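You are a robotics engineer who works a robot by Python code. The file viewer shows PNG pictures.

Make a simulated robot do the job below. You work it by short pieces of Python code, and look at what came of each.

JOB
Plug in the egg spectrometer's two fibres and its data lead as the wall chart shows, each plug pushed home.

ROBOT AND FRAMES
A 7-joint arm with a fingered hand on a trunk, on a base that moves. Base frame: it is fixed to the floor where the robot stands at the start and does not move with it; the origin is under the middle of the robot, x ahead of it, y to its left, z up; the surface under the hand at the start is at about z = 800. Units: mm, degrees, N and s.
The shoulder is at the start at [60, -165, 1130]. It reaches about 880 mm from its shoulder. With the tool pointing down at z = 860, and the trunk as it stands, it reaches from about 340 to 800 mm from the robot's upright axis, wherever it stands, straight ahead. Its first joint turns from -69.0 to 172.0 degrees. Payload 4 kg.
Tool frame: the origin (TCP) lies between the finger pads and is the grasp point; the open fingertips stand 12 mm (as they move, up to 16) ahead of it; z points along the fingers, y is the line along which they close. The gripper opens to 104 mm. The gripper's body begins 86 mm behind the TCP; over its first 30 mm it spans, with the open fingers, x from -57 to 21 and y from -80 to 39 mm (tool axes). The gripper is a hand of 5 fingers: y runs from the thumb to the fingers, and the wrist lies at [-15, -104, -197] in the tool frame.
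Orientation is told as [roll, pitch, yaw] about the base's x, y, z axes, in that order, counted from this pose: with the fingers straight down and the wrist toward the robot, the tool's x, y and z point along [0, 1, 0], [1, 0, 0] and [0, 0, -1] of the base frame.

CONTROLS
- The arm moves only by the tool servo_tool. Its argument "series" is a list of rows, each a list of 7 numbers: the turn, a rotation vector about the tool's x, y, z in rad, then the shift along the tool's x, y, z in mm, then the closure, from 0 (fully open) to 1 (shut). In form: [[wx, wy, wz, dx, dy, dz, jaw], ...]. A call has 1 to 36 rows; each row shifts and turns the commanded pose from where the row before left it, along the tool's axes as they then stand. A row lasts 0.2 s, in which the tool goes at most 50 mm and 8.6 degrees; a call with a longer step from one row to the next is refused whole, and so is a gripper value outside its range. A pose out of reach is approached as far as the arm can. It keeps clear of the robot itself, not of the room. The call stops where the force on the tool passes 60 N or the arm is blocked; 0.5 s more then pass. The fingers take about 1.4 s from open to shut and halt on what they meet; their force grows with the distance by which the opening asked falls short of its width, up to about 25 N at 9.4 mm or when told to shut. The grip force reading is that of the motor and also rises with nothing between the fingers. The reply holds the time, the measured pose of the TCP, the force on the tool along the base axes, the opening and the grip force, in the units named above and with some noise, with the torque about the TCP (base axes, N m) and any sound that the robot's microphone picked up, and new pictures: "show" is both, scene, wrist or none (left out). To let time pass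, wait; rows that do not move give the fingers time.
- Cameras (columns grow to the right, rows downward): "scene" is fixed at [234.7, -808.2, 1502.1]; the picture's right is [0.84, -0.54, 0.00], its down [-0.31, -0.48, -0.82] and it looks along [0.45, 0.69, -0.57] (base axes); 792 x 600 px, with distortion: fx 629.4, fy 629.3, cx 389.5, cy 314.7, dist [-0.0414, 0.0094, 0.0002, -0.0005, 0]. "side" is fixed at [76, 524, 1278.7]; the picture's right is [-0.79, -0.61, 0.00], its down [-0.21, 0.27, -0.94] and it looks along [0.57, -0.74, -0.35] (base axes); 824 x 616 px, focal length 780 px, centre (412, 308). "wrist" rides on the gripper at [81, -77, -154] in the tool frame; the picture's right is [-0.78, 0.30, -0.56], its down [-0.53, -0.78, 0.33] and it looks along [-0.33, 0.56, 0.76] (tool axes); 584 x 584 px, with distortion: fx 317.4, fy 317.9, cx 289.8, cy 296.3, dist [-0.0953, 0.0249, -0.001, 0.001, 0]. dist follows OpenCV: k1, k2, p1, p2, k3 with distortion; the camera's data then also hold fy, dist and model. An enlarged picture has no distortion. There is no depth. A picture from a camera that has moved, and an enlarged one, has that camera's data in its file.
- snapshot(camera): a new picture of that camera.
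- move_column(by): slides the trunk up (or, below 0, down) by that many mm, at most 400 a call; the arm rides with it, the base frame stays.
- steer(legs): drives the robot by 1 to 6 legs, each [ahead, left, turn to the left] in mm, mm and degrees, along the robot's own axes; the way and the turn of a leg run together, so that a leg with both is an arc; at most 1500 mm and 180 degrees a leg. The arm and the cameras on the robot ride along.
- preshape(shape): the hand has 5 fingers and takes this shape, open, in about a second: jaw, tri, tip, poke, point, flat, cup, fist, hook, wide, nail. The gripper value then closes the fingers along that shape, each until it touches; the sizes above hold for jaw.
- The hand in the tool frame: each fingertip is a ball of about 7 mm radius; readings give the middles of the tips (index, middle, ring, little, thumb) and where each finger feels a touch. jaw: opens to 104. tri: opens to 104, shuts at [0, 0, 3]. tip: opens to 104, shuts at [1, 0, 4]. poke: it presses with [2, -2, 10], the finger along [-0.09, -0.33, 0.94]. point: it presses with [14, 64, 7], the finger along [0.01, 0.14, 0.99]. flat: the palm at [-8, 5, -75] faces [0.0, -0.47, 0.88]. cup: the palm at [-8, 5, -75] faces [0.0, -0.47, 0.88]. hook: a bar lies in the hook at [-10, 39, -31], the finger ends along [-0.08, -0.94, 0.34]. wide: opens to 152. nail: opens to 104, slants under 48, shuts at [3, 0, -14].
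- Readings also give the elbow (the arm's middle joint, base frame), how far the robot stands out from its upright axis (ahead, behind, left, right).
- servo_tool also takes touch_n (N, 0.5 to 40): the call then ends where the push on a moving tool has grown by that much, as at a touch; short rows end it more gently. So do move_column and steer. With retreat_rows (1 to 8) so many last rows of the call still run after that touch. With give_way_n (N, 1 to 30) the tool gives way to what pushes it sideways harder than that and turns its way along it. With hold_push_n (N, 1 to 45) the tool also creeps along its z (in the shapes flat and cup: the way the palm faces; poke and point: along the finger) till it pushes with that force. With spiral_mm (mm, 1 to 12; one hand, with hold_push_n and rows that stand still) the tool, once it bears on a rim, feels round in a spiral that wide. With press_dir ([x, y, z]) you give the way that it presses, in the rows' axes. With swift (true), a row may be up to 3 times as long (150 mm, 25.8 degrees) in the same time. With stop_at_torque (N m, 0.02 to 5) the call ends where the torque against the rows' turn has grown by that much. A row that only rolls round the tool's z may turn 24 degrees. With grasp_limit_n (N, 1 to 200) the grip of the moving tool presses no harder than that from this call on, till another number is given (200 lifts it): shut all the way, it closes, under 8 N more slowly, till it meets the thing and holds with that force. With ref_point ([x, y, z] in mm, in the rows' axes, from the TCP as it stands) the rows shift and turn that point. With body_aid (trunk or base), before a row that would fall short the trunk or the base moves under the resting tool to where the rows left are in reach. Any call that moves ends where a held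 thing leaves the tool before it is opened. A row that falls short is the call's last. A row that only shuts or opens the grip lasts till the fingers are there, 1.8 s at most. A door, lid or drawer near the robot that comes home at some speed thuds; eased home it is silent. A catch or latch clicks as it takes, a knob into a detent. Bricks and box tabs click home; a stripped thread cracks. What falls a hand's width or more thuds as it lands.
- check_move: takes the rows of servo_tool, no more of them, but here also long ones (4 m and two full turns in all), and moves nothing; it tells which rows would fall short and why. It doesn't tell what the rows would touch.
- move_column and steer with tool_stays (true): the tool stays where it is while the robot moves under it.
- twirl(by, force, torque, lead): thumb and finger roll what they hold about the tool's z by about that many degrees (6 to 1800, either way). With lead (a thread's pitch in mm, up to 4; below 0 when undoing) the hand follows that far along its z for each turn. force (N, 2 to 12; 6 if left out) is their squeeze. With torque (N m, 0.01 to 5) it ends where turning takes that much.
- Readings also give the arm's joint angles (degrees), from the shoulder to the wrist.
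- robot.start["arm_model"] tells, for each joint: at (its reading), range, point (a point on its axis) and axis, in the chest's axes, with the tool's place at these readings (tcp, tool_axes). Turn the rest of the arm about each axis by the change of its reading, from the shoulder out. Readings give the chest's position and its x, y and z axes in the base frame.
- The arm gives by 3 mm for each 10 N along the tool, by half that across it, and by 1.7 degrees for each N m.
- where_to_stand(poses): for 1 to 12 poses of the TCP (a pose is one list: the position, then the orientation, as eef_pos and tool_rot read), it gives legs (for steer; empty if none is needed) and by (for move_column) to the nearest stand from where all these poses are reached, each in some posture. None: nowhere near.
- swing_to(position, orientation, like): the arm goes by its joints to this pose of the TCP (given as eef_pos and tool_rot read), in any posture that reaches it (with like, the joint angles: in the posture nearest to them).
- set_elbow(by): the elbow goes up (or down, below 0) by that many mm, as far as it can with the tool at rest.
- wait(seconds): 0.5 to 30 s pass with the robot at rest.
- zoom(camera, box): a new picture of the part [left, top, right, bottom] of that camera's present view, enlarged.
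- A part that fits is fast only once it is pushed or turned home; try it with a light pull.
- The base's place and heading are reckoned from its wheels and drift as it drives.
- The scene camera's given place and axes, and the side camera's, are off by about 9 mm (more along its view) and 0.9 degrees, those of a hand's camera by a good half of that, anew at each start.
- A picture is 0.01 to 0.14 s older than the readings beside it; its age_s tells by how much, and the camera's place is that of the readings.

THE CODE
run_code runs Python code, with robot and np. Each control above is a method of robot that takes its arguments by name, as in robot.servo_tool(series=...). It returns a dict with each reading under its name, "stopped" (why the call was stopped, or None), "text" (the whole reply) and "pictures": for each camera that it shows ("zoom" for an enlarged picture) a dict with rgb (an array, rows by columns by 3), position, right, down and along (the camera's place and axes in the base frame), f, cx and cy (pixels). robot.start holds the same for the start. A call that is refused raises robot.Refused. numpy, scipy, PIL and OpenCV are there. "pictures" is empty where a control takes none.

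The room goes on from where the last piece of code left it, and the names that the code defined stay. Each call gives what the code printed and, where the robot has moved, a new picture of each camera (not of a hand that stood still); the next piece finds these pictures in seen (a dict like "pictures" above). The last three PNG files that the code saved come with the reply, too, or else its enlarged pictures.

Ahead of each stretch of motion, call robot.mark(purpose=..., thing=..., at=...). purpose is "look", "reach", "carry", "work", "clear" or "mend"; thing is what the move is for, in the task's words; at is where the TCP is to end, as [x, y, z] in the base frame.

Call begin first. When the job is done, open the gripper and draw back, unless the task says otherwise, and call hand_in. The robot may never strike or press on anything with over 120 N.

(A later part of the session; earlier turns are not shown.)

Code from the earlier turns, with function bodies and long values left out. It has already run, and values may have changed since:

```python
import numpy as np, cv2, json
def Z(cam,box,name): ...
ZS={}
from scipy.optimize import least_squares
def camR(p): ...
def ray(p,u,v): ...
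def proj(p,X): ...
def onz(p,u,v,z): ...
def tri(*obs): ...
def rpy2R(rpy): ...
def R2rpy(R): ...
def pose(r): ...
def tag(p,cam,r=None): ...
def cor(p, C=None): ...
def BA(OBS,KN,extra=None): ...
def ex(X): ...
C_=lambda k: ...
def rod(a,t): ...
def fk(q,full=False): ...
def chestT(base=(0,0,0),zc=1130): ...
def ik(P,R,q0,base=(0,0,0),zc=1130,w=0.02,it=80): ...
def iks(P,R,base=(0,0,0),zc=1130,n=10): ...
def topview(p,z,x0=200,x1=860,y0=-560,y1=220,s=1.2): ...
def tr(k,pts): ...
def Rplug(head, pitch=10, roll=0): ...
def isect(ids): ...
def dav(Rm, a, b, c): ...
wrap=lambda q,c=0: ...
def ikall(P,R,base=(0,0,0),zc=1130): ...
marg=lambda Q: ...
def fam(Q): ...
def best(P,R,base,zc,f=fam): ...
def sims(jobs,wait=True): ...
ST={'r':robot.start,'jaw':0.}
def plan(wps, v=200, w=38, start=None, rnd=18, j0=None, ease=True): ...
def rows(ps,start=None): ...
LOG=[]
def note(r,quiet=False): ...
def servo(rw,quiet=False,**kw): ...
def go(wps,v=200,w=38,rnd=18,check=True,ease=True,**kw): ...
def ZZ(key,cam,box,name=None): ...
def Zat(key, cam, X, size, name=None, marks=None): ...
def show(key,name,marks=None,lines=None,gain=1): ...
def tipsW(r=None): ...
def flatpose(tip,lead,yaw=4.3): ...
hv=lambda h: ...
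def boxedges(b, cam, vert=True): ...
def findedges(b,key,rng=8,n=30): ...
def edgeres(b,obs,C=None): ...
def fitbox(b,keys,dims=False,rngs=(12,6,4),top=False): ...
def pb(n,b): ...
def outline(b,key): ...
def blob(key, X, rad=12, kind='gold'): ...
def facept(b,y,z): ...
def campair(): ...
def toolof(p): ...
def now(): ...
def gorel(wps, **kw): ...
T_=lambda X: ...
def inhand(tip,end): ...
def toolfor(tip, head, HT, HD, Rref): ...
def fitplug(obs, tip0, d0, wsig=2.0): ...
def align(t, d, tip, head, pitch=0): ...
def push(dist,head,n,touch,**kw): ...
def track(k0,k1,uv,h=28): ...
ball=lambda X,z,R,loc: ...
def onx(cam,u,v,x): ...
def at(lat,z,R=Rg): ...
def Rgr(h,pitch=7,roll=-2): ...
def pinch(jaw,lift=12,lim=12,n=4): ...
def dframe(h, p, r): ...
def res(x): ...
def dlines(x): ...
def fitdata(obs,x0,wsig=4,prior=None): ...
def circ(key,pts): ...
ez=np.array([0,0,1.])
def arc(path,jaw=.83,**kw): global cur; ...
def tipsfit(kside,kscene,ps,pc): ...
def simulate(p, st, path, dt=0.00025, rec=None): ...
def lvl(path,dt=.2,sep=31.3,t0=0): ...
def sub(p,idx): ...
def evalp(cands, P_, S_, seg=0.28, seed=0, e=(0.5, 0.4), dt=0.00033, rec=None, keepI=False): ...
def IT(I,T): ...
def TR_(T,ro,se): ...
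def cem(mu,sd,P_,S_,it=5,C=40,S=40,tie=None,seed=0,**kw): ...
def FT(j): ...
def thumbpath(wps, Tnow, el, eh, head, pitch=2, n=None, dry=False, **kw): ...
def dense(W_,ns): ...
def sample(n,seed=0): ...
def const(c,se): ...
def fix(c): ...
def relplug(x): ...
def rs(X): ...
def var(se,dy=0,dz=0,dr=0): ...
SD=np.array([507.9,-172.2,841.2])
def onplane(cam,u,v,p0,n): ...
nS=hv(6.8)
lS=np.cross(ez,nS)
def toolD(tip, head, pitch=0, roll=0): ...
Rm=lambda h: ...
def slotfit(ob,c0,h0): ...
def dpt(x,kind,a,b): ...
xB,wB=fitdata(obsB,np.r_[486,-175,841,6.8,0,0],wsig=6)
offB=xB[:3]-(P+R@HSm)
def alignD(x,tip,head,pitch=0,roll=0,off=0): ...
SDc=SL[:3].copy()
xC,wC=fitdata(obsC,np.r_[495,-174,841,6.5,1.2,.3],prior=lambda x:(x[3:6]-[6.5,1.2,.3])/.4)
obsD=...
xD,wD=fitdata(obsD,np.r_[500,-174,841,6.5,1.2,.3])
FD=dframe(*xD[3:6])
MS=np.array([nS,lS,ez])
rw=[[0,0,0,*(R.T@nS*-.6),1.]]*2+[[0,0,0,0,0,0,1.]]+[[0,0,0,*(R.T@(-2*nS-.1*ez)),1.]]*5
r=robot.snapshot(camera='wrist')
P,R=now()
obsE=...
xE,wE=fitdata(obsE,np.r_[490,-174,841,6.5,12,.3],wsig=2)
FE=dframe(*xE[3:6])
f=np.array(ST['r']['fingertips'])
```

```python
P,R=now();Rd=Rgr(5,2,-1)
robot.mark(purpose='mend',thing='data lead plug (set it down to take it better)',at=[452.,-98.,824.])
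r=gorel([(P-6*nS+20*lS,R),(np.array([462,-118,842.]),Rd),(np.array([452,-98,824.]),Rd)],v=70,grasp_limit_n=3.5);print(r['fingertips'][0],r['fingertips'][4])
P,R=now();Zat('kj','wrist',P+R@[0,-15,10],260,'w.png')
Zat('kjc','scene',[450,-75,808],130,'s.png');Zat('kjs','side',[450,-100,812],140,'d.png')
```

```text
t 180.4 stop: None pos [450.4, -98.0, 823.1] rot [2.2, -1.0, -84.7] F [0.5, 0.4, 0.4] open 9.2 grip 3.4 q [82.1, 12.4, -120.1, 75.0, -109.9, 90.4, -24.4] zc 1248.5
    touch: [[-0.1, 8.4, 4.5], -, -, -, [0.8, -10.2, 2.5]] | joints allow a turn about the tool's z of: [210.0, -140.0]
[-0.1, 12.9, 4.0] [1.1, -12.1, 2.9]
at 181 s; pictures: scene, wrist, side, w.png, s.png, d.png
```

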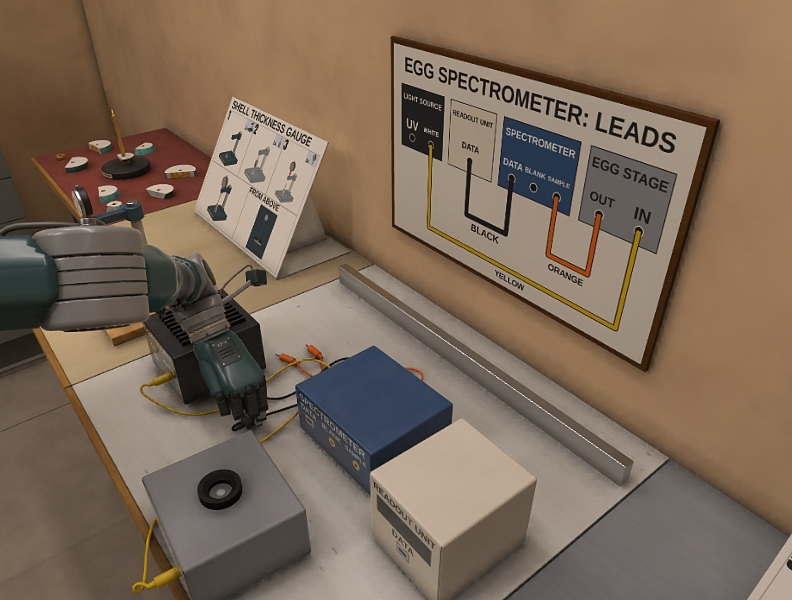

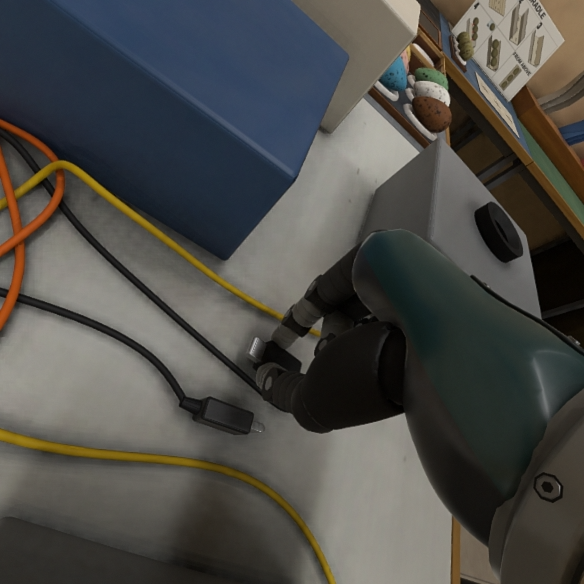

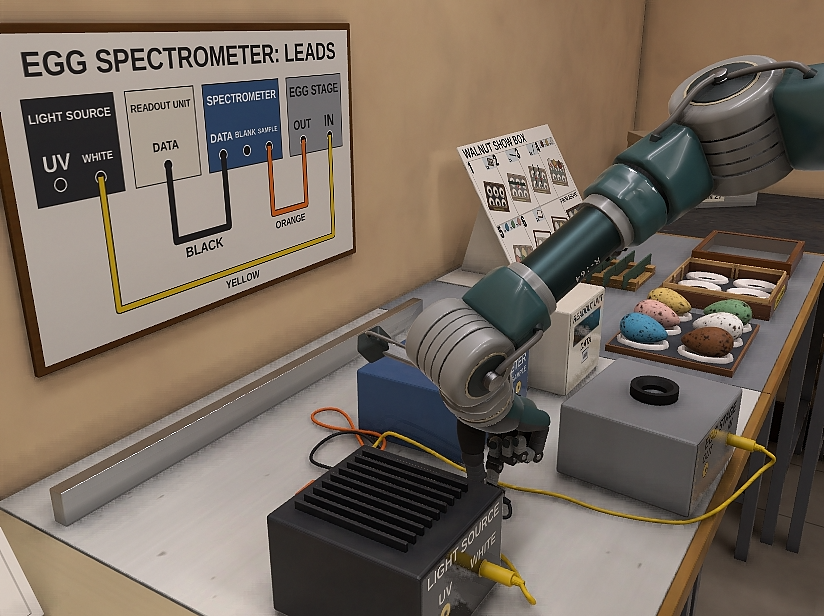

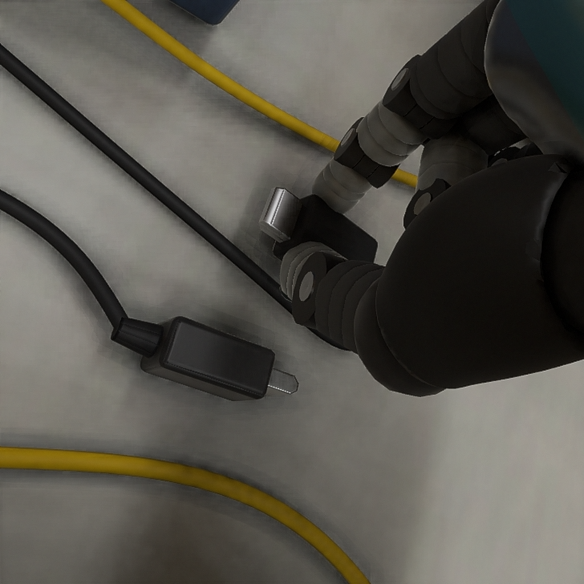

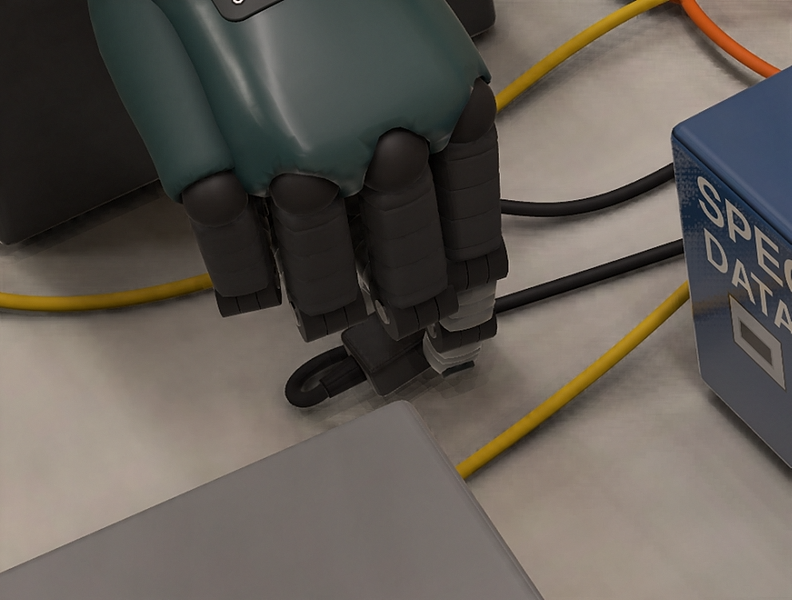

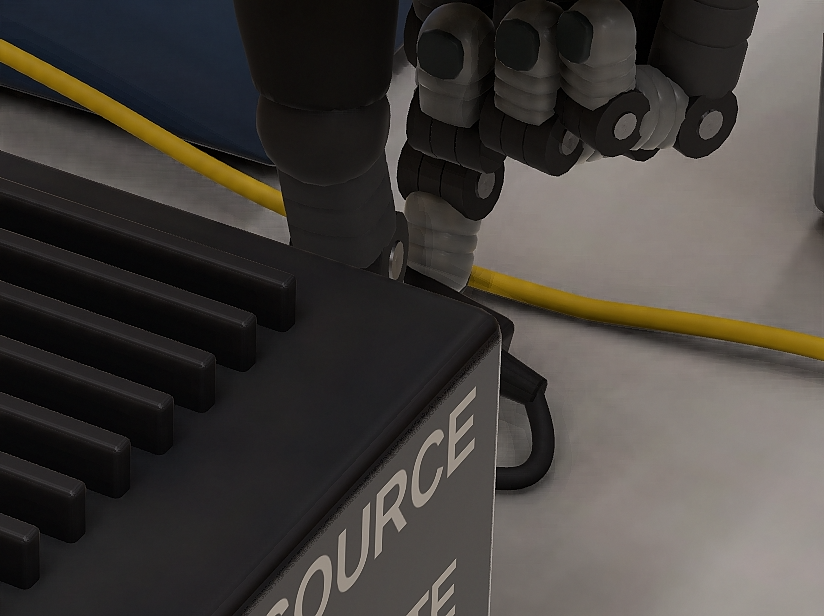

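```python
def onw(key,x,u,v,w):
    F=dframe(*x[3:6]);return (F.T@(onplane(cor(ZS[key]),u,v,x[:3]+w*F[:,1],F[:,1])-x[:3])).round(1)
print('thumb nail centre');
for key,x,uv,ws in (('kes2',xB,(532,486),(17,)),('kfs',xC,(438,490),(17,)),('kgs',xD,(263,404),(17,15,14)),('khs',xE,(398,463),(17,15.8))):
    print(key,[onw(key,x,*uv,w) for w in ws])
print('index nail centre')
for key,x,uv,ws in (('kec2',xB,(378,516),(-17,)),('kfc',xC,(443,467),(-17,)),('kgc',xD,(533,379),(-17,-15,-14)),('khc',xE,(466,428),(-17,-15.5))):
    print(key,[onw(key,x,*uv,w) for w in ws])
print('thumb pin')
for key,x,uv in (('kfs',xC,(518,269)),('kgs',xD,(350,203)),('khs',xE,(480,242))): print(key,[onw(key,x,*uv,w) for w in (24,22)])
for L in LOG[-14:]: print(L['time'],L['opening'],L['finger_force'],L['ft_force'],L['wrist_torque'],L['fingertips'][0],L['fingertips'][4],L['fingertips'][1],L.get('touch'))
```

```text
thumb nail centre
kes2 [array([-18.2,  17. ,  -5.7])]
kfs [array([-18.3,  17. ,  -5.4])]
kgs [array([-6.7, 17. , -3. ]), array([-5.8, 15. , -4.2]), array([-5.4, 14. , -4.8])]
khs [array([-10.7,  17. ,  -3.5]), array([-10.3,  15.8,  -4.4])]
index nail centre
kec2 [array([-16.4, -17. ,  -3.5])]
kfc [array([-16.5, -17. ,  -3.6])]
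kgc [array([-10.3, -17. ,   0.3]), array([ -9.2, -15. ,  -2.2]), array([ -8.6, -14. ,  -3.4])]
khc [array([-10. , -17. ,  -1.1]), array([ -9.5, -15.5,  -2.9])]
thumb pin
kfs [array([-27.4,  24. ,  21.9]), array([-26.5,  22. ,  20.7])]
kgs [array([-16.5,  24. ,  22.4]), array([-15.6,  22. ,  21.3])]
khs [array([-14.3,  24. ,  25.6]), array([-13.8,  22. ,  24.2])]
133.6 13.6 0.0 [-0.3, 0.8, 3.8] [-0.05, -0.03, -0.03] [0.0, 13.8, 3.6] [-0.4, -14.5, 2.6] [-8.9, -4.0, -47.2] [None, None, None, None, [-3.6, -16.0, 11.5]]
137.8 14.6 0.1 [0.8, -0.7, 2.0] [-0.04, -0.03, 0.03] [0.0, 13.8, 3.6] [-1.4, -15.2, 3.0] [-8.9, -4.0, -47.2] [None, None, None, None, [3.3, -18.9, 12.0]]
140.0 14.7 0.1 [-0.4, -0.6, 0.0] [-0.01, -0.04, -0.03] [0.0, 13.8, 3.6] [0.5, -14.8, 2.9] [-8.9, -4.0, -47.2] None
141.8 15.3 0.0 [-0.5, 0.3, 7.3] [-0.15, -0.03, 0.0] [0.0, 13.8, 3.6] [0.5, -14.8, 2.9] [-8.9, -4.0, -47.2] [None, None, None, None, [0.1, -11.8, 6.9]]
145.3 15.8 2.2 [0.7, -0.8, 4.2] [-0.05, -0.04, 0.02] [0.9, 14.4, 3.7] [-0.4, -13.6, 1.2] [-8.5, -2.4, -51.8] [[0.6, 10.0, 4.1], None, None, None, [-0.1, -7.9, 3.3]]
146.8 15.8 2.7 [0.4, -0.5, 5.5] [-0.06, -0.01, 0.02] [1.2, 13.3, 4.0] [-0.9, -14.5, 3.4] [-8.5, -2.4, -51.8] [[1.3, 12.5, 7.7], None, None, None, [1.3, -13.9, 8.1]]
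148.2 15.8 2.7 [0.2, -0.9, 7.4] [-0.04, 0.03, -0.02] [1.2, 13.3, 4.0] [-0.9, -14.5, 3.4] [-8.5, -2.4, -51.8] [[1.9, 13.0, 8.7], None, None, None, [1.9, -15.3, 7.4]]
149.3 15.9 12.5 [0.4, -1.8, 5.4] [-0.04, -0.01, 0.02] [1.5, 13.5, 3.6] [0.2, -14.0, 2.7] [-7.6, -2.7, -58.4] [[0.5, 10.1, 4.0], None, None, None, [1.3, -11.1, 5.2]]
150.4 15.2 12.4 [0.4, -0.3, -0.5] [0.02, 0.02, 0.0] [1.8, 14.7, 4.5] [-0.3, -13.0, 1.6] [-8.4, -2.4, -58.0] [[1.5, 8.6, 3.7], None, None, None, [0.0, -7.7, 2.8]]
156.0 14.8 12.1 [0.2, 0.8, -0.6] [-0.02, 0.0, 0.0] [1.8, 14.7, 4.5] [1.5, -12.7, 2.4] [-8.4, -2.4, -58.0] [[1.3, 9.9, 4.0], None, None, None, [0.8, -8.1, 2.7]]
157.2 14.8 11.3 [1.0, -0.2, 0.4] [0.01, 0.0, -0.01] [1.8, 14.7, 4.5] [1.5, -12.7, 2.4] [-8.4, -2.4, -58.0] [[0.8, 10.1, 3.6], None, None, None, [0.3, -7.7, 3.1]]
159.9 13.1 15.4 [-3.4, -0.8, 0.9] [-0.03, -0.08, 0.01] [0.5, 11.7, 3.4] [2.8, -8.8, 2.4] [-8.4, -2.4, -58.0] [[0.0, 11.1, 2.7], None, None, None, [4.2, -7.4, 1.3]]
162.1 10.1 2.3 [0.6, 0.2, -0.2] [-0.04, -0.01, 0.01] [1.4, 12.2, 3.9] [1.1, -12.1, 2.9] [-9.5, -4.4, -52.7] [[0.5, 8.6, 3.8], None, None, None, [1.0, -10.0, 2.8]]
180.4 9.2 3.4 [0.5, 0.4, 0.4] [0.0, -0.01, 0.01] [-0.1, 12.9, 4.0] [1.1, -12.1, 2.9] [-9.5, -4.4, -52.7] [[-0.1, 8.4, 4.5], None, None, None, [0.8, -10.2, 2.5]]
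at 181 s; pictures: none, as the robot has not moved
```

```python
P,R=now();Rd=Rgr(-80,2,-1)
robot.mark(purpose='mend',thing='data lead plug (set it down to take it better)',at=[430.,-110.,815.])
r=gorel([(np.array([440,-105,827.]),Rgr(-38,2,-1)),(np.array([430,-110,822.]),Rd),(np.array([430,-110,814.5]),Rd)],v=40,check=True)
P,R=now();zl=R.T@ez
r=servo([[0,0,0,0,0,0,.5]]*3+[[0,0,0,*(zl*d),.5] for d in (5,10,10,5)]);print(r['fingertips'])
P,R=now();Zat('kk','wrist',[422,-105,806],170,'w.png')
Zat('kkc','scene',[425,-100,808],90,'s.png');Zat('kks','side',[425,-105,812],100,'d.png')
```

```text
t 183.9 stop: None pos [427.0, -107.7, 814.5] rot [1.7, -1.2, -170.3] F [0.4, 0.6, 1.1] open 9.5 grip 3.4 q [71.4, 9.7, -101.0, 39.8, -79.1, 103.2, 21.5] zc 1248.6
    touch: [[0.6, 6.2, 4.5], -, -, -, [-0.5, -10.6, 3.4]] | joints allow a turn about the tool's z of: [130.0, -210.0]
t 187.1 stop: None pos [429.6, -108.4, 843.7] rot [1.7, -1.2, -170.2] F [0.3, 0.4, -0.2] open 50.8 grip 0.2 q [74.0, 12.3, -100.1, 45.3, -78.1, 105.1, 24.5] zc 1248.6
    joints allow a turn about the tool's z of: [130.0, -210.0]
[[1.1, 31.7, 4.2], [-8.9, -4.3, -47.2], [-25.3, -7.3, -55.8], [-36.0, -7.2, -62.6], [-0.3, -33.2, 2.5]]
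at 187 s; pictures: scene, wrist, side, w.png, s.png, d.png
```

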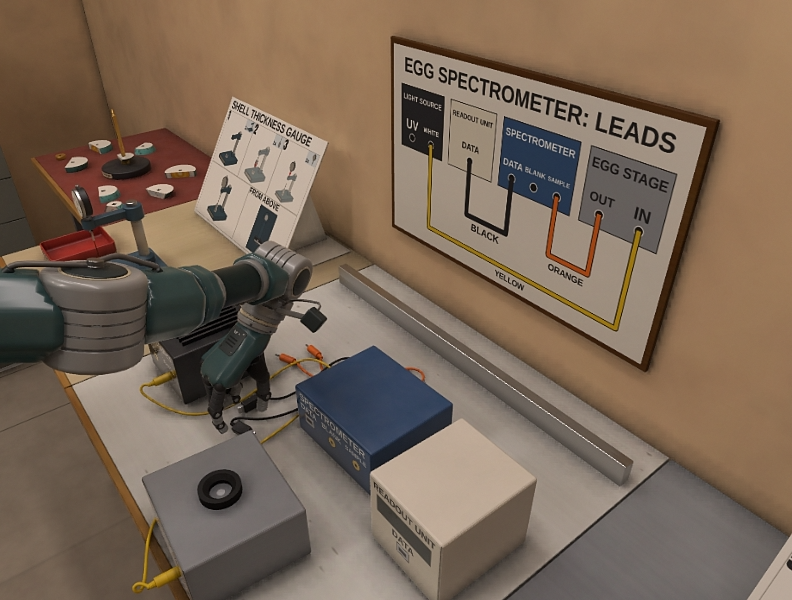

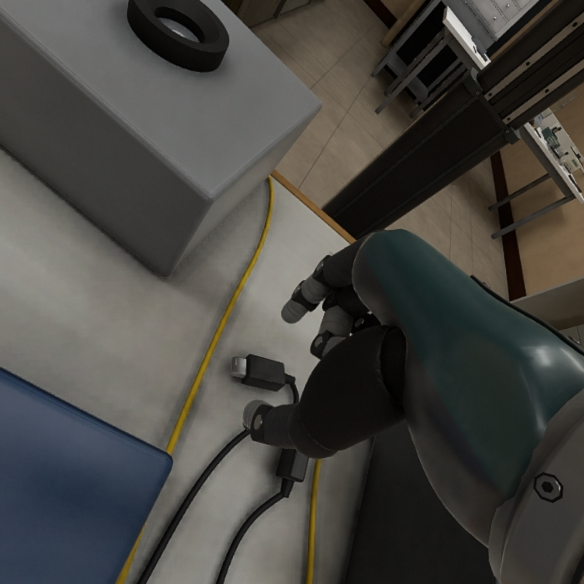

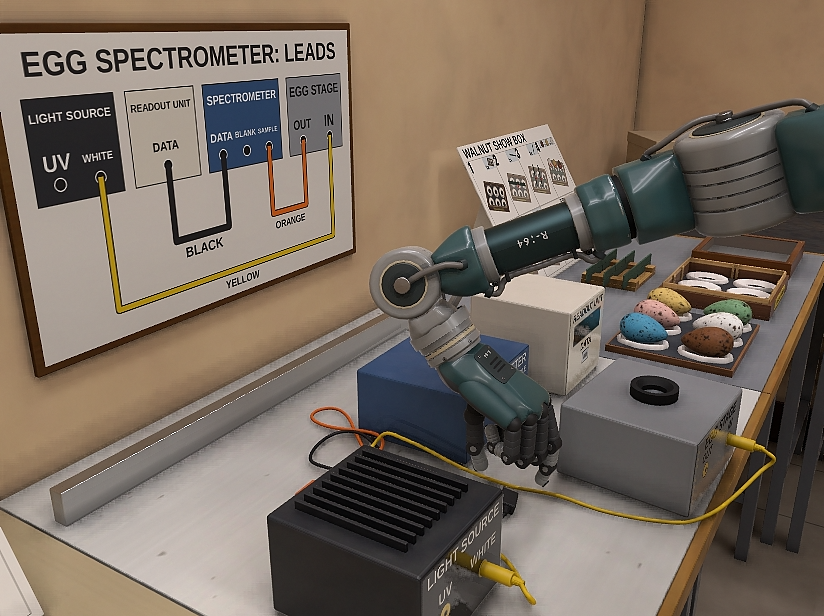

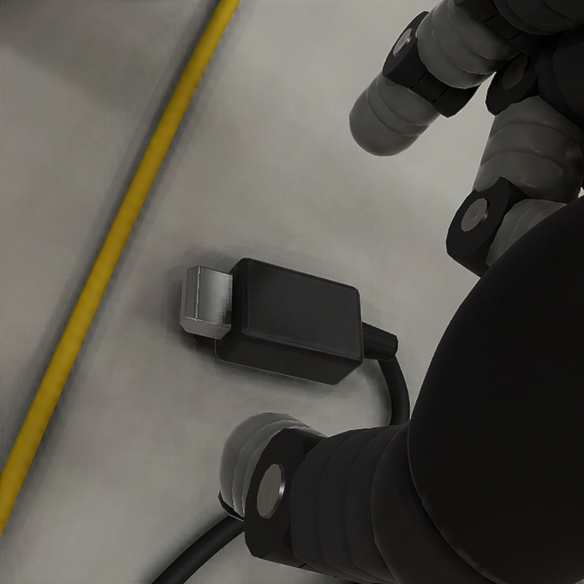

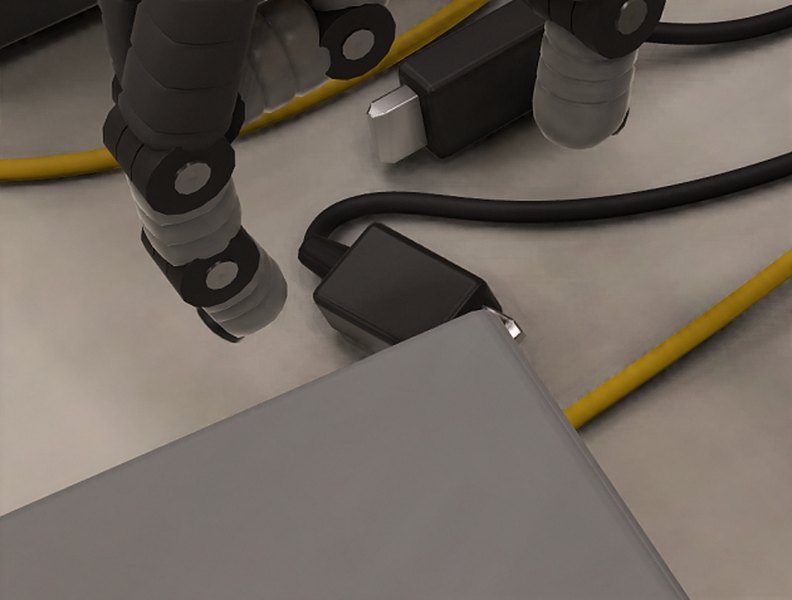

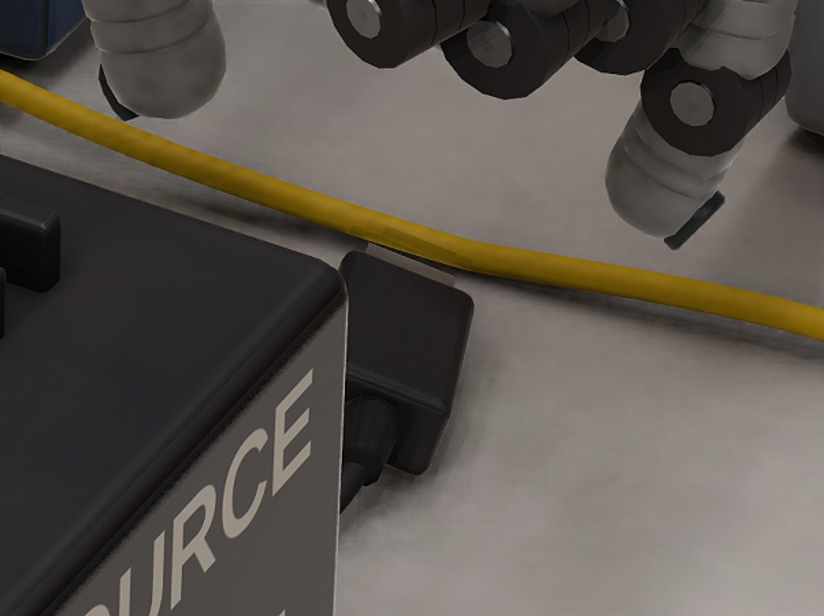

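```python
obsF=[('kk','s0',-1,1,233,273),('kk','s0',1,1,233,327),('kk','s1',-1,1,200,266),('kk','s1',1,1,196,321),('kk','s0',1,-1,218,340),
('kk','b0',-1,1,243,256),('kk','b0',1,1,240,336),('kk','b1',-1,1,361,288),('kk','b1',1,1,365,366),('kk','b1',1,-1,336,387),('kk','b0',1,-1,214,358),('kk','sr',0,0,395,346),
('kkc','b1',1,1,375,220),('kkc','b1',-1,1,311,293),('kkc','b0',1,1,483,280),('kkc','sr',0,0,306,250),
('kks','b0',1,1,347,249),('kks','b0',-1,1,475,293),('kks','b1',-1,1,446,408),('kks','b1',-1,-1,424,478)]
xF,wF=fitdata(obsF,np.r_[430,-112,805,-70,0,0],wsig=5)
FF=dframe(*xF[3:6]);print([round((xF[:3]+FF@[a,w_,-5.4])[2]-798.9,1) for a in (0,-27.7) for w_ in (8.9,-8.9)])
show('kk','w.png',lines=[l+wF for l in dlines(xF)],gain=1.8);show('kkc','s.png',lines=dlines(xF),gain=1.8);show('kks','d.png',lines=dlines(xF),gain=1.8)
for uv in [(310,232),(335,210),(380,200),(450,209),(520,212),(600,203),(700,182)]: print('cord',(FF.T@(onz(cor(ZS['kkc']),*uv,801.2)-xF[:3])).round(1),end=';')
```

```text
shoulder [ 431.26 -112.39  807.12] head,pitch,roll [-66.74  -1.13  14.36] +- [0.25 0.29 0.36 0.41 0.76 1.29] wrist shift [ 5.01 -4.51  2.84] rms 0.64 max 1.7
[np.float64(5.2), np.float64(0.8), np.float64(5.7), np.float64(1.3)]
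cord [-46.5   5.7  -8.5];cord [-46.8  12.  -10.1];cord [-41.8  18.2 -11.6];cord [-29.5  23.3 -12.7];cord [-18.3  29.6 -14.1];cord [ -7.7  39.  -16.3];cord [  3.9  52.6 -19.5];
at 187 s; pictures: w.png, s.png, d.png
```

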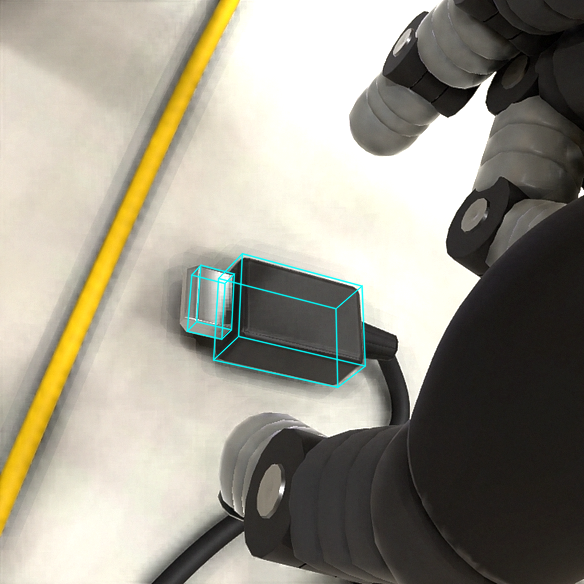

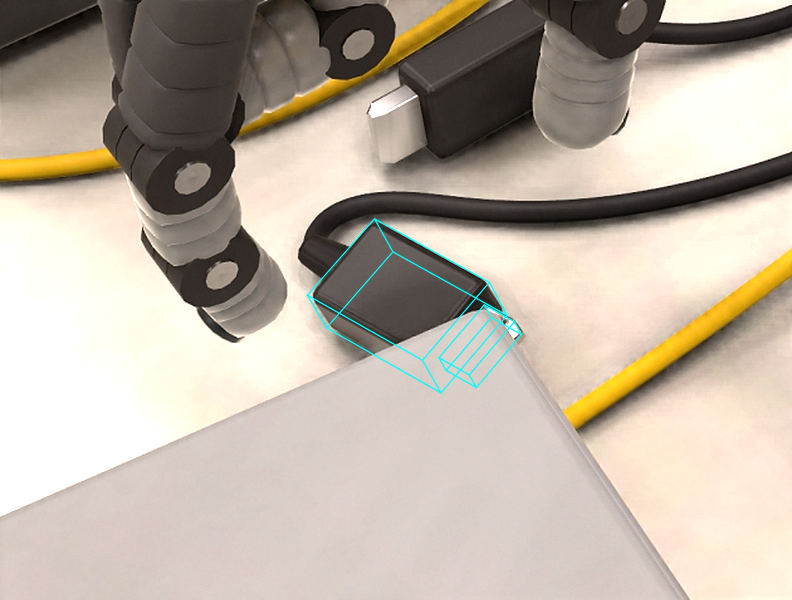

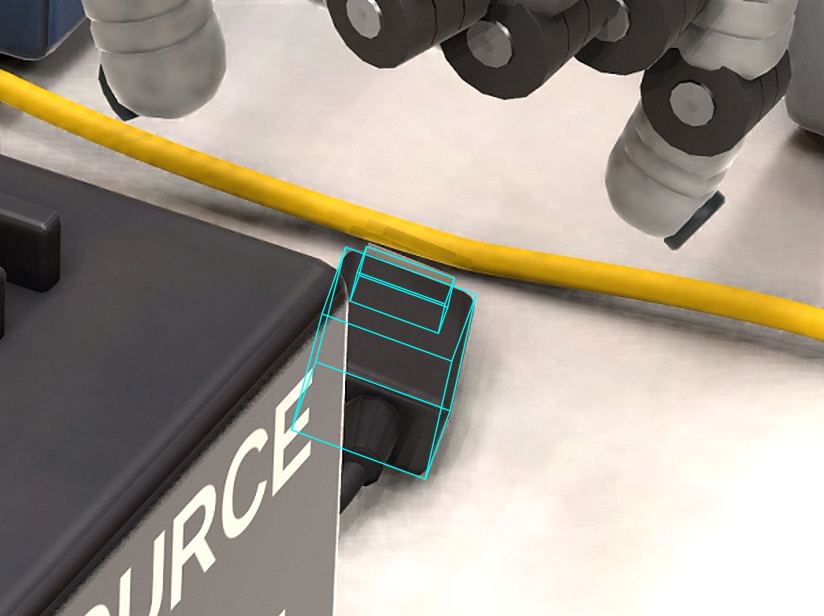

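```python
r=note(robot.preshape(shape='tri'));ST['jaw']=0.;print(r['fingertips'])
hF=xF[3];eh=hv(hF);el=np.cross(ez,eh)
offF=np.array([0.,0,0])
G=xF[:3]-24.5*eh;G[2]=836
robot.mark(purpose='reach',thing='data lead plug',at=[float(G[0]),float(G[1]),813.])
P,R=now();ps=plan([(G+[2,-1.5,0],Rgr(hF,2,-1),.76)],v=20,w=14,start=(P,R));ps=[(p,r_,min(.76,.2+.14*i)) for i,(p,r_,j) in enumerate(ps)]
r=servo(rows(ps,start=(P,R)));print(r['fingertips'])
Zat('kl','wrist',G+[3,-3,-16],170,'w.png')
Zat('klc','scene',G+[0,0,-16],80,'s.png');Zat('kls','side',G+[0,0,-12],100,'d.png')
```

```text
t 188.0 stop: None pos [429.5, -108.0, 843.3] rot [1.7, -1.2, -170.2] F [0.0, 0.3, 0.1] open 93.3 grip 0.0 q [74.0, 12.3, -100.1, 45.2, -78.1, 105.1, 24.5] zc 1248.6
[[9.2, 55.0, 4.1], [-9.1, 53.6, 4.0], [-25.3, -7.3, -55.8], [-36.0, -7.2, -62.6], [-0.4, -59.9, 1.0]]
t 190.7 stop: None pos [422.8, -91.5, 837.5] rot [2.0, -1.0, -156.8] F [0.1, 0.3, -0.2] open 24.4 grip 0.1 q [74.4, 9.9, -102.9, 49.4, -82.3, 104.9, 18.2] zc 1248.6
    joints allow a turn about the tool's z of: [140.0, -200.0]
[[8.0, 18.8, 3.9], [-9.5, 18.0, 4.7], [-25.3, -7.3, -55.8], [-36.0, -7.2, -62.6], [0.4, -20.4, 3.4]]
at 191 s; pictures: scene, wrist, side, w.png, s.png, d.png
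```

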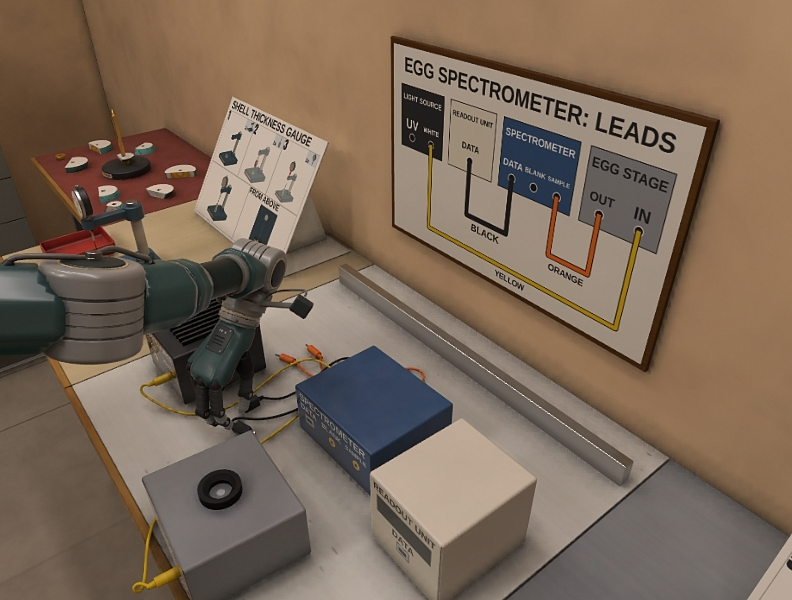

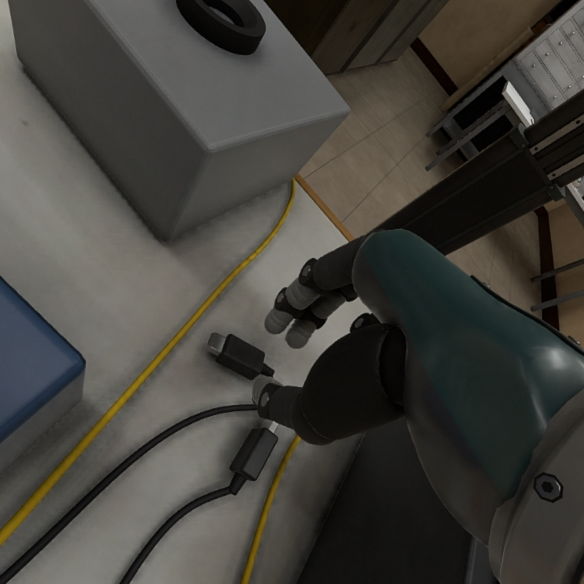

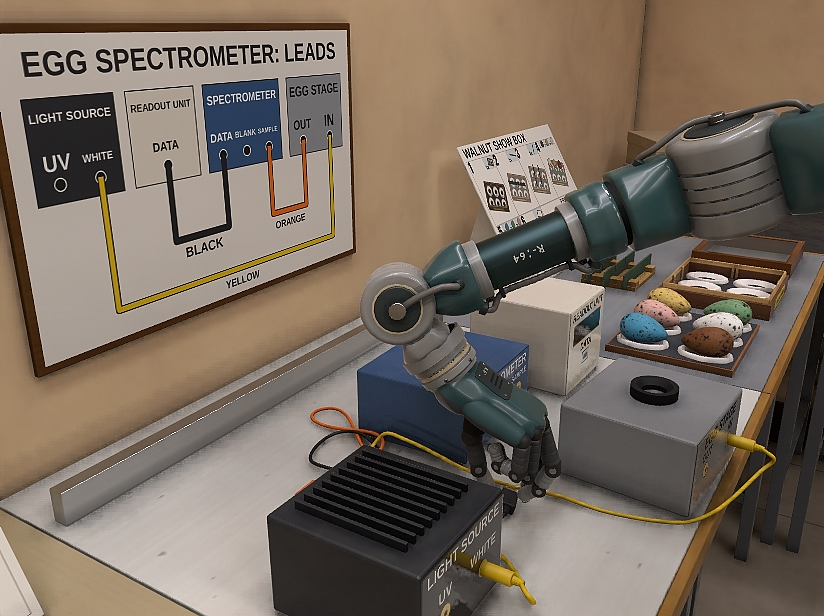

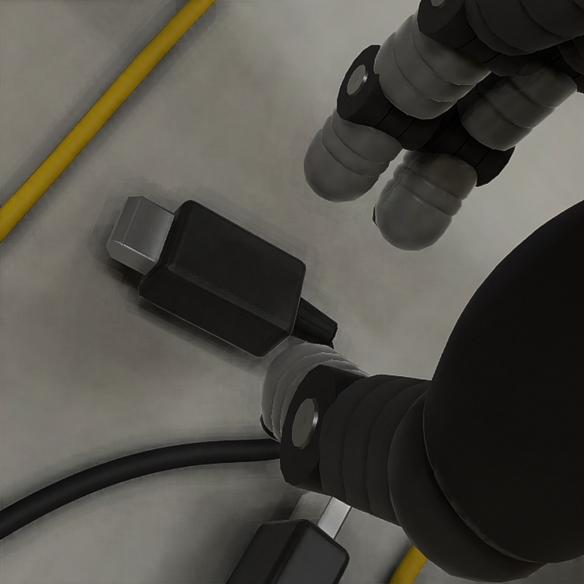

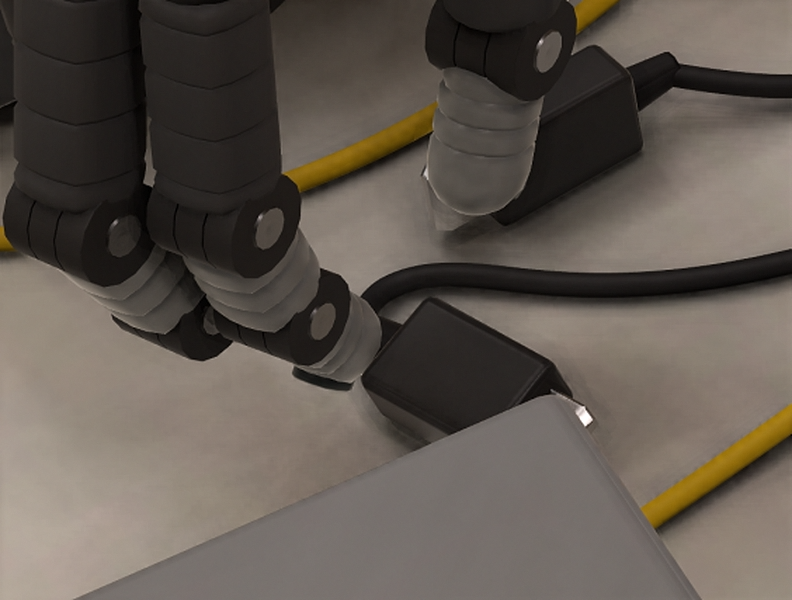

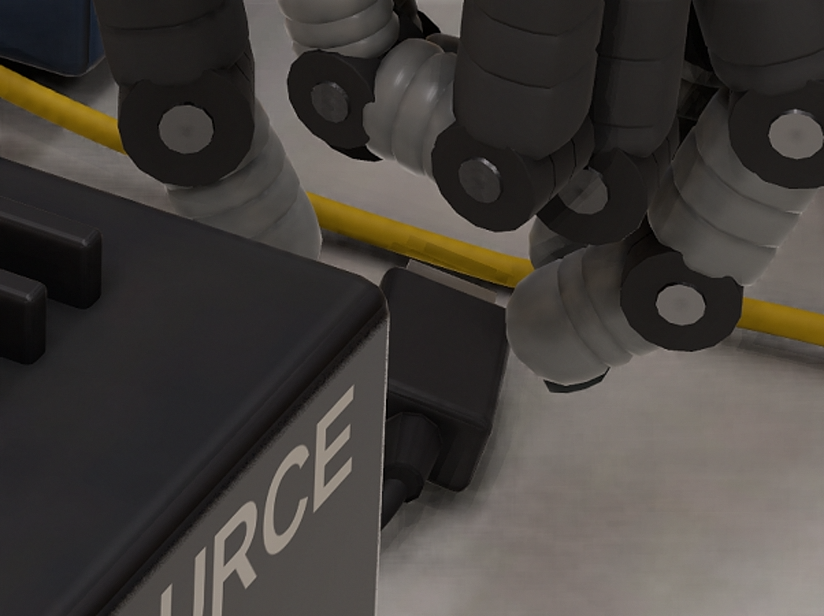

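```python
obsG=[o for o in obsF if o[0]!='kk']+[('kl','s0',-1,1,176,213),('kl','s0',1,1,157,264),('kl','s1',-1,1,142,197),('kl','s1',1,1,123,245),('kl','s0',1,-1,143,275),
('kl','b0',-1,1,188,197),('kl','b0',1,1,165,271),('kl','b1',-1,1,308,262),('kl','b1',1,1,294,338),('kl','b1',1,-1,260,360),('kl','b0',1,-1,137,294)]
xG,wG=fitdata(obsG,xF,wsig=5)
P,R=now();tt=np.array([[8.5,18.6,3.9],[-9.3,18.2,4.4],[0,-20,3.2]]);TW=P+tt@R.T
ct=circ('klc',[(428,172),(437,198),(458,213),(485,215),(510,204),(526,182)]);cm=circ('kls',[(507,320),(515,355),(540,378),(570,385),(515,290),(540,265)])
ci=circ('kl',[(304,165),(310,185),(325,198),(345,202),(365,193),(308,148)]);cm2=circ('kl',[(375,212),(382,235),(400,248),(420,250),(438,238),(380,195)]);print(ct,cm,ci,cm2)
s_=least_squares(lambda d:np.r_[(proj(cor(ZS['klc']),TW[2]+d)[0]-ct[0])/3,(proj(cor(ZS['kls']),TW[1]+d)[0]-cm[0])/3,(proj(cor(ZS['kl']),TW[0]+d+wG)[0]-ci[0])/3,(proj(cor(ZS['kl']),TW[1]+d+wG)[0]-cm2[0])/3],[0,0,0])
offG=s_.x;print('camera - reading',offG,s_.fun.round(1))
eh=hv(xG[3]);el=np.cross(ez,eh);Mx=np.array([eh,el,ez]);Og=np.r_[xG[:2],798.9]
print((TW+offG-Og)@Mx.T)
```

```text
shoulder [ 431.27 -112.33  807.34] head,pitch,roll [-66.73  -0.52  14.44] +- [0.27 0.29 0.38 0.5  0.82 1.3 ] wrist shift [ 4.16 -2.67  2.38] rms 0.62 max 1.7
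(array([477.4 , 165.85]), np.float64(50.5952207141417)) (array([570.08, 321.6 ]), np.float64(63.73928032537373)) (array([341.1 , 164.81]), np.float64(37.09268675219673)) (array([411.38, 213.79]), np.float64(36.41952547975175))
camera - reading [-2.11  1.16 -0.14] [-1.3  0.6 -1.9 -0.  -0.5 -1.   0.2 -0.8]
[[-17.47 -19.53  34.78]
 [-35.24 -19.1   33.65]
 [-25.89  19.09  34.57]]
at 191 s; pictures: none, as the robot has not moved
```

```python
P,R=now();Ii=np.array([0,16.9,4.1]);R7=Rgr(hF,2,6);R0_=Rgr(hF,2,-1)
mid_now=P+R@np.array([0,-.8,3.6])
Ipos=mid_now+1.8*eh-(17.7+.3)*el;Ipos[2]=mid_now[2]-34.4+11.5
robot.mark(purpose='reach',thing='data lead plug',at=[float(x) for x in Ipos-R0_@Ii-2.5*ez])
r=gorel([(Ipos-R7@Ii,R7,.785)],v=28)
r=servo([[0,0,0,0,0,0,.785]]*3,hold_push_n=3)
r=servo([[0,0,0,0,0,0,1.]]*3,hold_push_n=3,grasp_limit_n=3);print(r['fingertips'])
P,R=now();Ii=np.array([0,14.5,4.1]);I_=P+R@Ii
r=gorel([(I_-R0_@Ii-1.*ez,R0_)],v=20,w=12)
r=servo([[0,0,0,0,0,0,1.]]*3,hold_push_n=7);print(r['fingertips'])
P,R=now();Zat('km','wrist',P+R@[8,0,6],125,'w.png');show('km','w.png',gain=1.8)
Zat('kmc','scene',Og-20*eh+8*ez,60);show('kmc','s.png',gain=1.8);Zat('kms','side',Og-20*eh+10*ez,70);show('kms','d.png',gain=1.8)
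```

```text
t 192.2 stop: None pos [422.2, -93.1, 816.6] rot [1.9, 6.1, -156.9] F [0.3, 1.0, 0.1] open 22.8 grip 0.0 q [73.6, 14.7, -102.7, 58.0, -85.2, 96.8, 22.0] zc 1248.6
    joints allow a turn about the tool's z of: [140.0, -150.0]
t 193.0 stop: None pos [423.8, -92.4, 812.9] rot [1.9, 6.0, -156.8] F [0.4, 0.2, 0.6] open 22.7 grip 0.0 q [73.3, 14.5, -102.8, 57.3, -85.3, 96.6, 21.5] zc 1248.6
    mean force: [-0.04, -0.36, 0.17] | touch: [[3.7, 20.0, 11.8], -, -, -, -] | joints allow a turn about the tool's z of: [140.0, -150.0]
t 194.7 stop: None pos [423.9, -90.9, 814.1] rot [2.0, 5.9, -156.9] F [0.4, 0.1, 2.1] open 9.6 grip 3.2 q [73.2, 14.1, -102.8, 56.7, -85.3, 96.7, 21.3] zc 1248.4
    mean force: [-0.69, 0.15, 3.32] | touch: [[7.0, 11.1, 8.3], [-7.7, 3.8, 4.8], -, -, [0.4, -9.9, 3.4]] | joints allow a turn about the tool's z of: [140.0, -150.0]
[[9.2, 13.8, 4.5], [-8.6, 9.0, 4.0], [-25.5, -6.2, -60.1], [-36.7, -6.6, -65.9], [0.5, -15.9, 2.9]]
t 196.0 stop: None pos [424.7, -92.3, 813.0] rot [2.1, -0.6, -156.5] F [0.8, 1.1, 3.3] open 9.6 grip 3.2 q [72.1, 7.9, -103.8, 44.3, -83.7, 103.0, 15.1] zc 1248.4
    touch: [[7.9, 6.7, 4.3], [-8.9, 5.2, 6.4], -, -, [0.9, -13.3, 6.0]] | joints allow a turn about the tool's z of: [150.0, -200.0]
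t 196.8 stop: None pos [424.7, -92.3, 812.9] rot [2.1, -0.5, -156.5] F [-0.7, 2.1, 7.4] open 9.6 grip 3.2 q [72.1, 7.8, -103.8, 44.2, -83.8, 103.0, 15.0] zc 1248.5
    mean force: [0.63, 0.95, 5.84] | touch: [[8.0, 8.4, 3.5], [-9.7, 6.0, 7.6], -, -, [1.0, -14.4, 7.7]] | joints allow a turn about the tool's z of: [150.0, -200.0]
[[9.2, 13.8, 4.5], [-8.6, 9.0, 4.0], [-24.6, -5.9, -61.7], [-36.7, -6.6, -65.9], [0.5, -15.1, 3.0]]
at 197 s; pictures: scene, wrist, side, w.png, s.png, d.png
```

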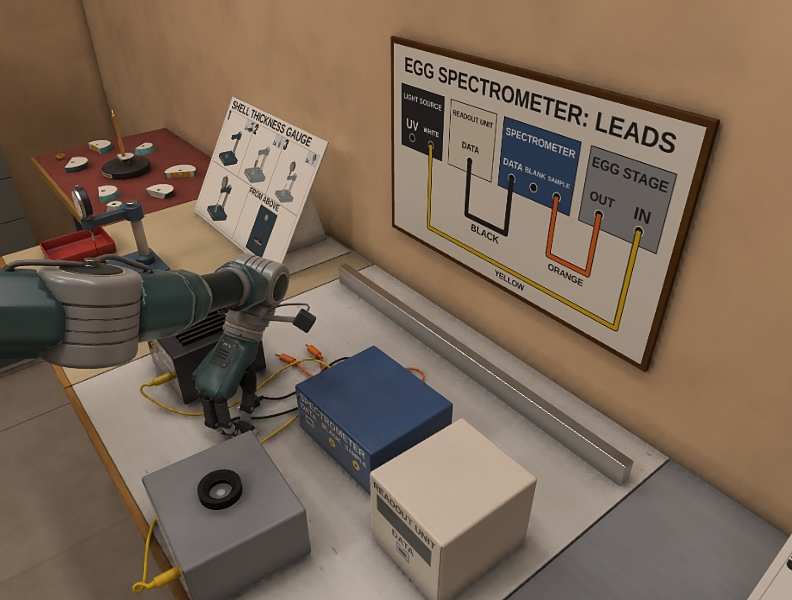

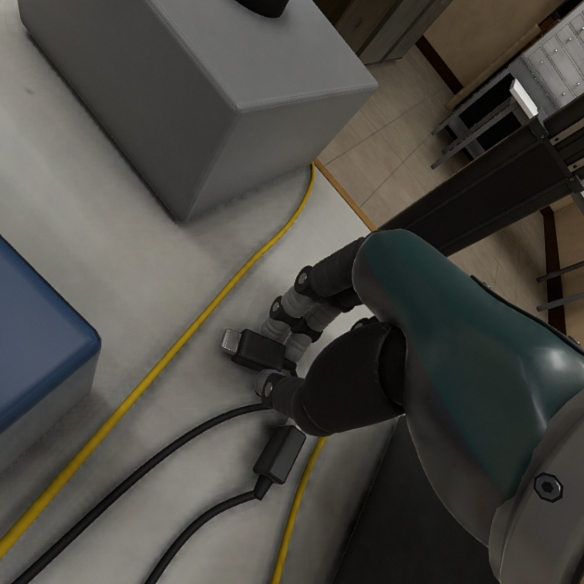

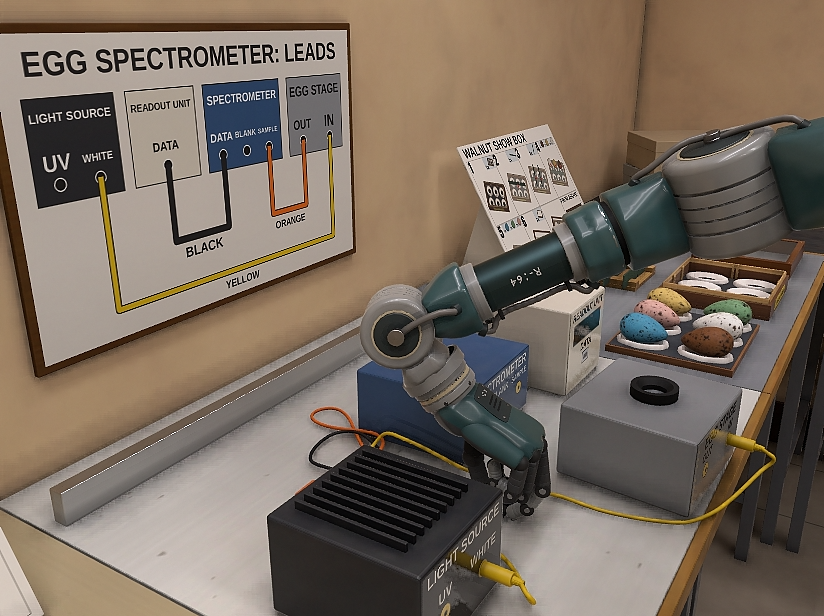

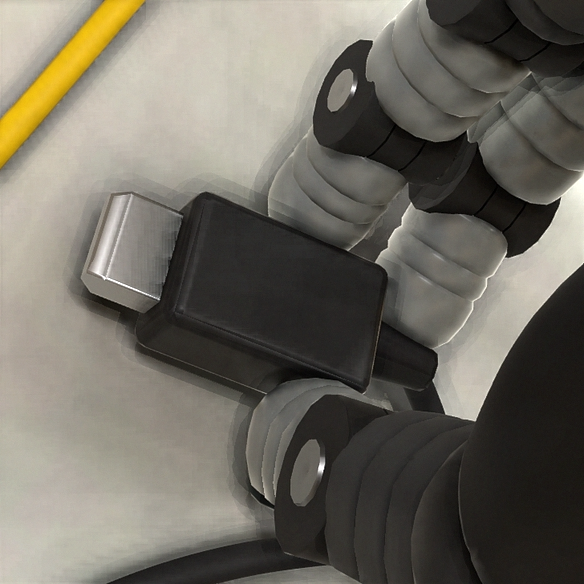

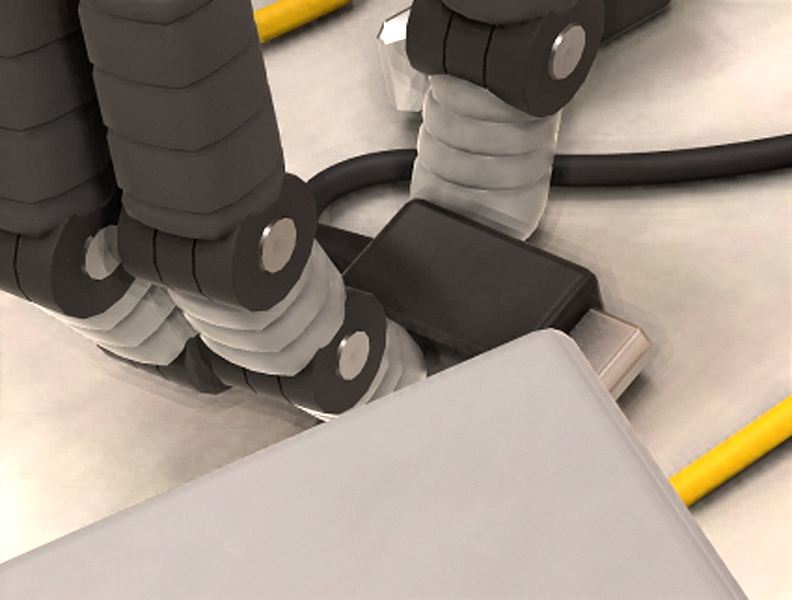

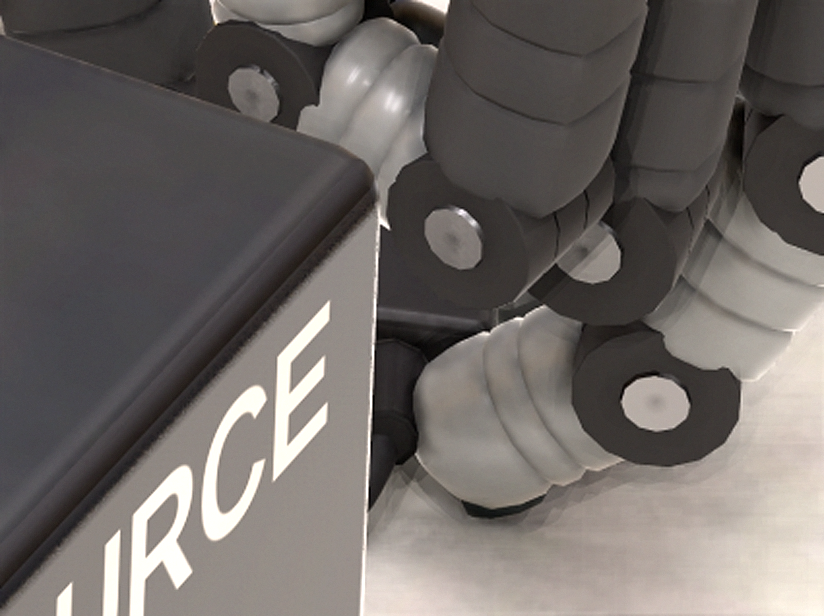

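```python
obsH=[('km','s0',-1,1,184,213),('km','s0',1,1,161,300),('km','s1',-1,1,133,194),('km','s1',1,1,108,281),('km','s0',1,-1,144,314),('km','s1',1,-1,93,295),
('km','b0',-1,1,200,188),('km','b0',1,1,172,316),('km','b1',-1,1,390,268),('km','b1',1,1,371,394),('km','b0',1,-1,131,345),('km','sr',0,0,430,370),
('kmc','b1',1,1,413,194),('kmc','b0',1,1,601,273),('kmc','s0',1,1,592,308),('kmc','s1',1,1,641,329),('kms','b1',-1,1,500,318)]
xH,wH=fitdata(obsH,np.r_[433,-112,805,-60,0,0],wsig=4)
P,R=now();FH=dframe(*xH[3:6]);f=np.array(ST['r']['fingertips'])
for nm,v in (('index',f[0]),('middle',f[1]),('thumb',f[4])): print(nm,FH.T@(P+R@v+offG-xH[:3]))
print('in tool',R.T@(xH[:3]-offG-P),R.T@(xH[:3]+wH-P),(R.T@FH).round(3))
show('km','w.png',lines=[l+wH for l in dlines(xH)],gain=1.8)
```

```text
shoulder [ 436.45 -112.44  806.51] head,pitch,roll [-60.24  -2.56   6.07] +- [0.16 0.35 0.32 0.33 0.67 1.38] wrist shift [ 4.77 -1.97  2.28] rms 0.66 max 1.8
index [-16.97 -15.88   2.99]
middle [-34.11  -9.31   1.28]
thumb [-22.52  13.71   0.44]
in tool [24.14 -4.09  6.92] [26.02 -6.18  4.83] [[ 0.99 -0.1   0.09]
 [-0.11 -0.99  0.11]
 [ 0.08 -0.12 -0.99]]
at 197 s; pictures: w.png
```

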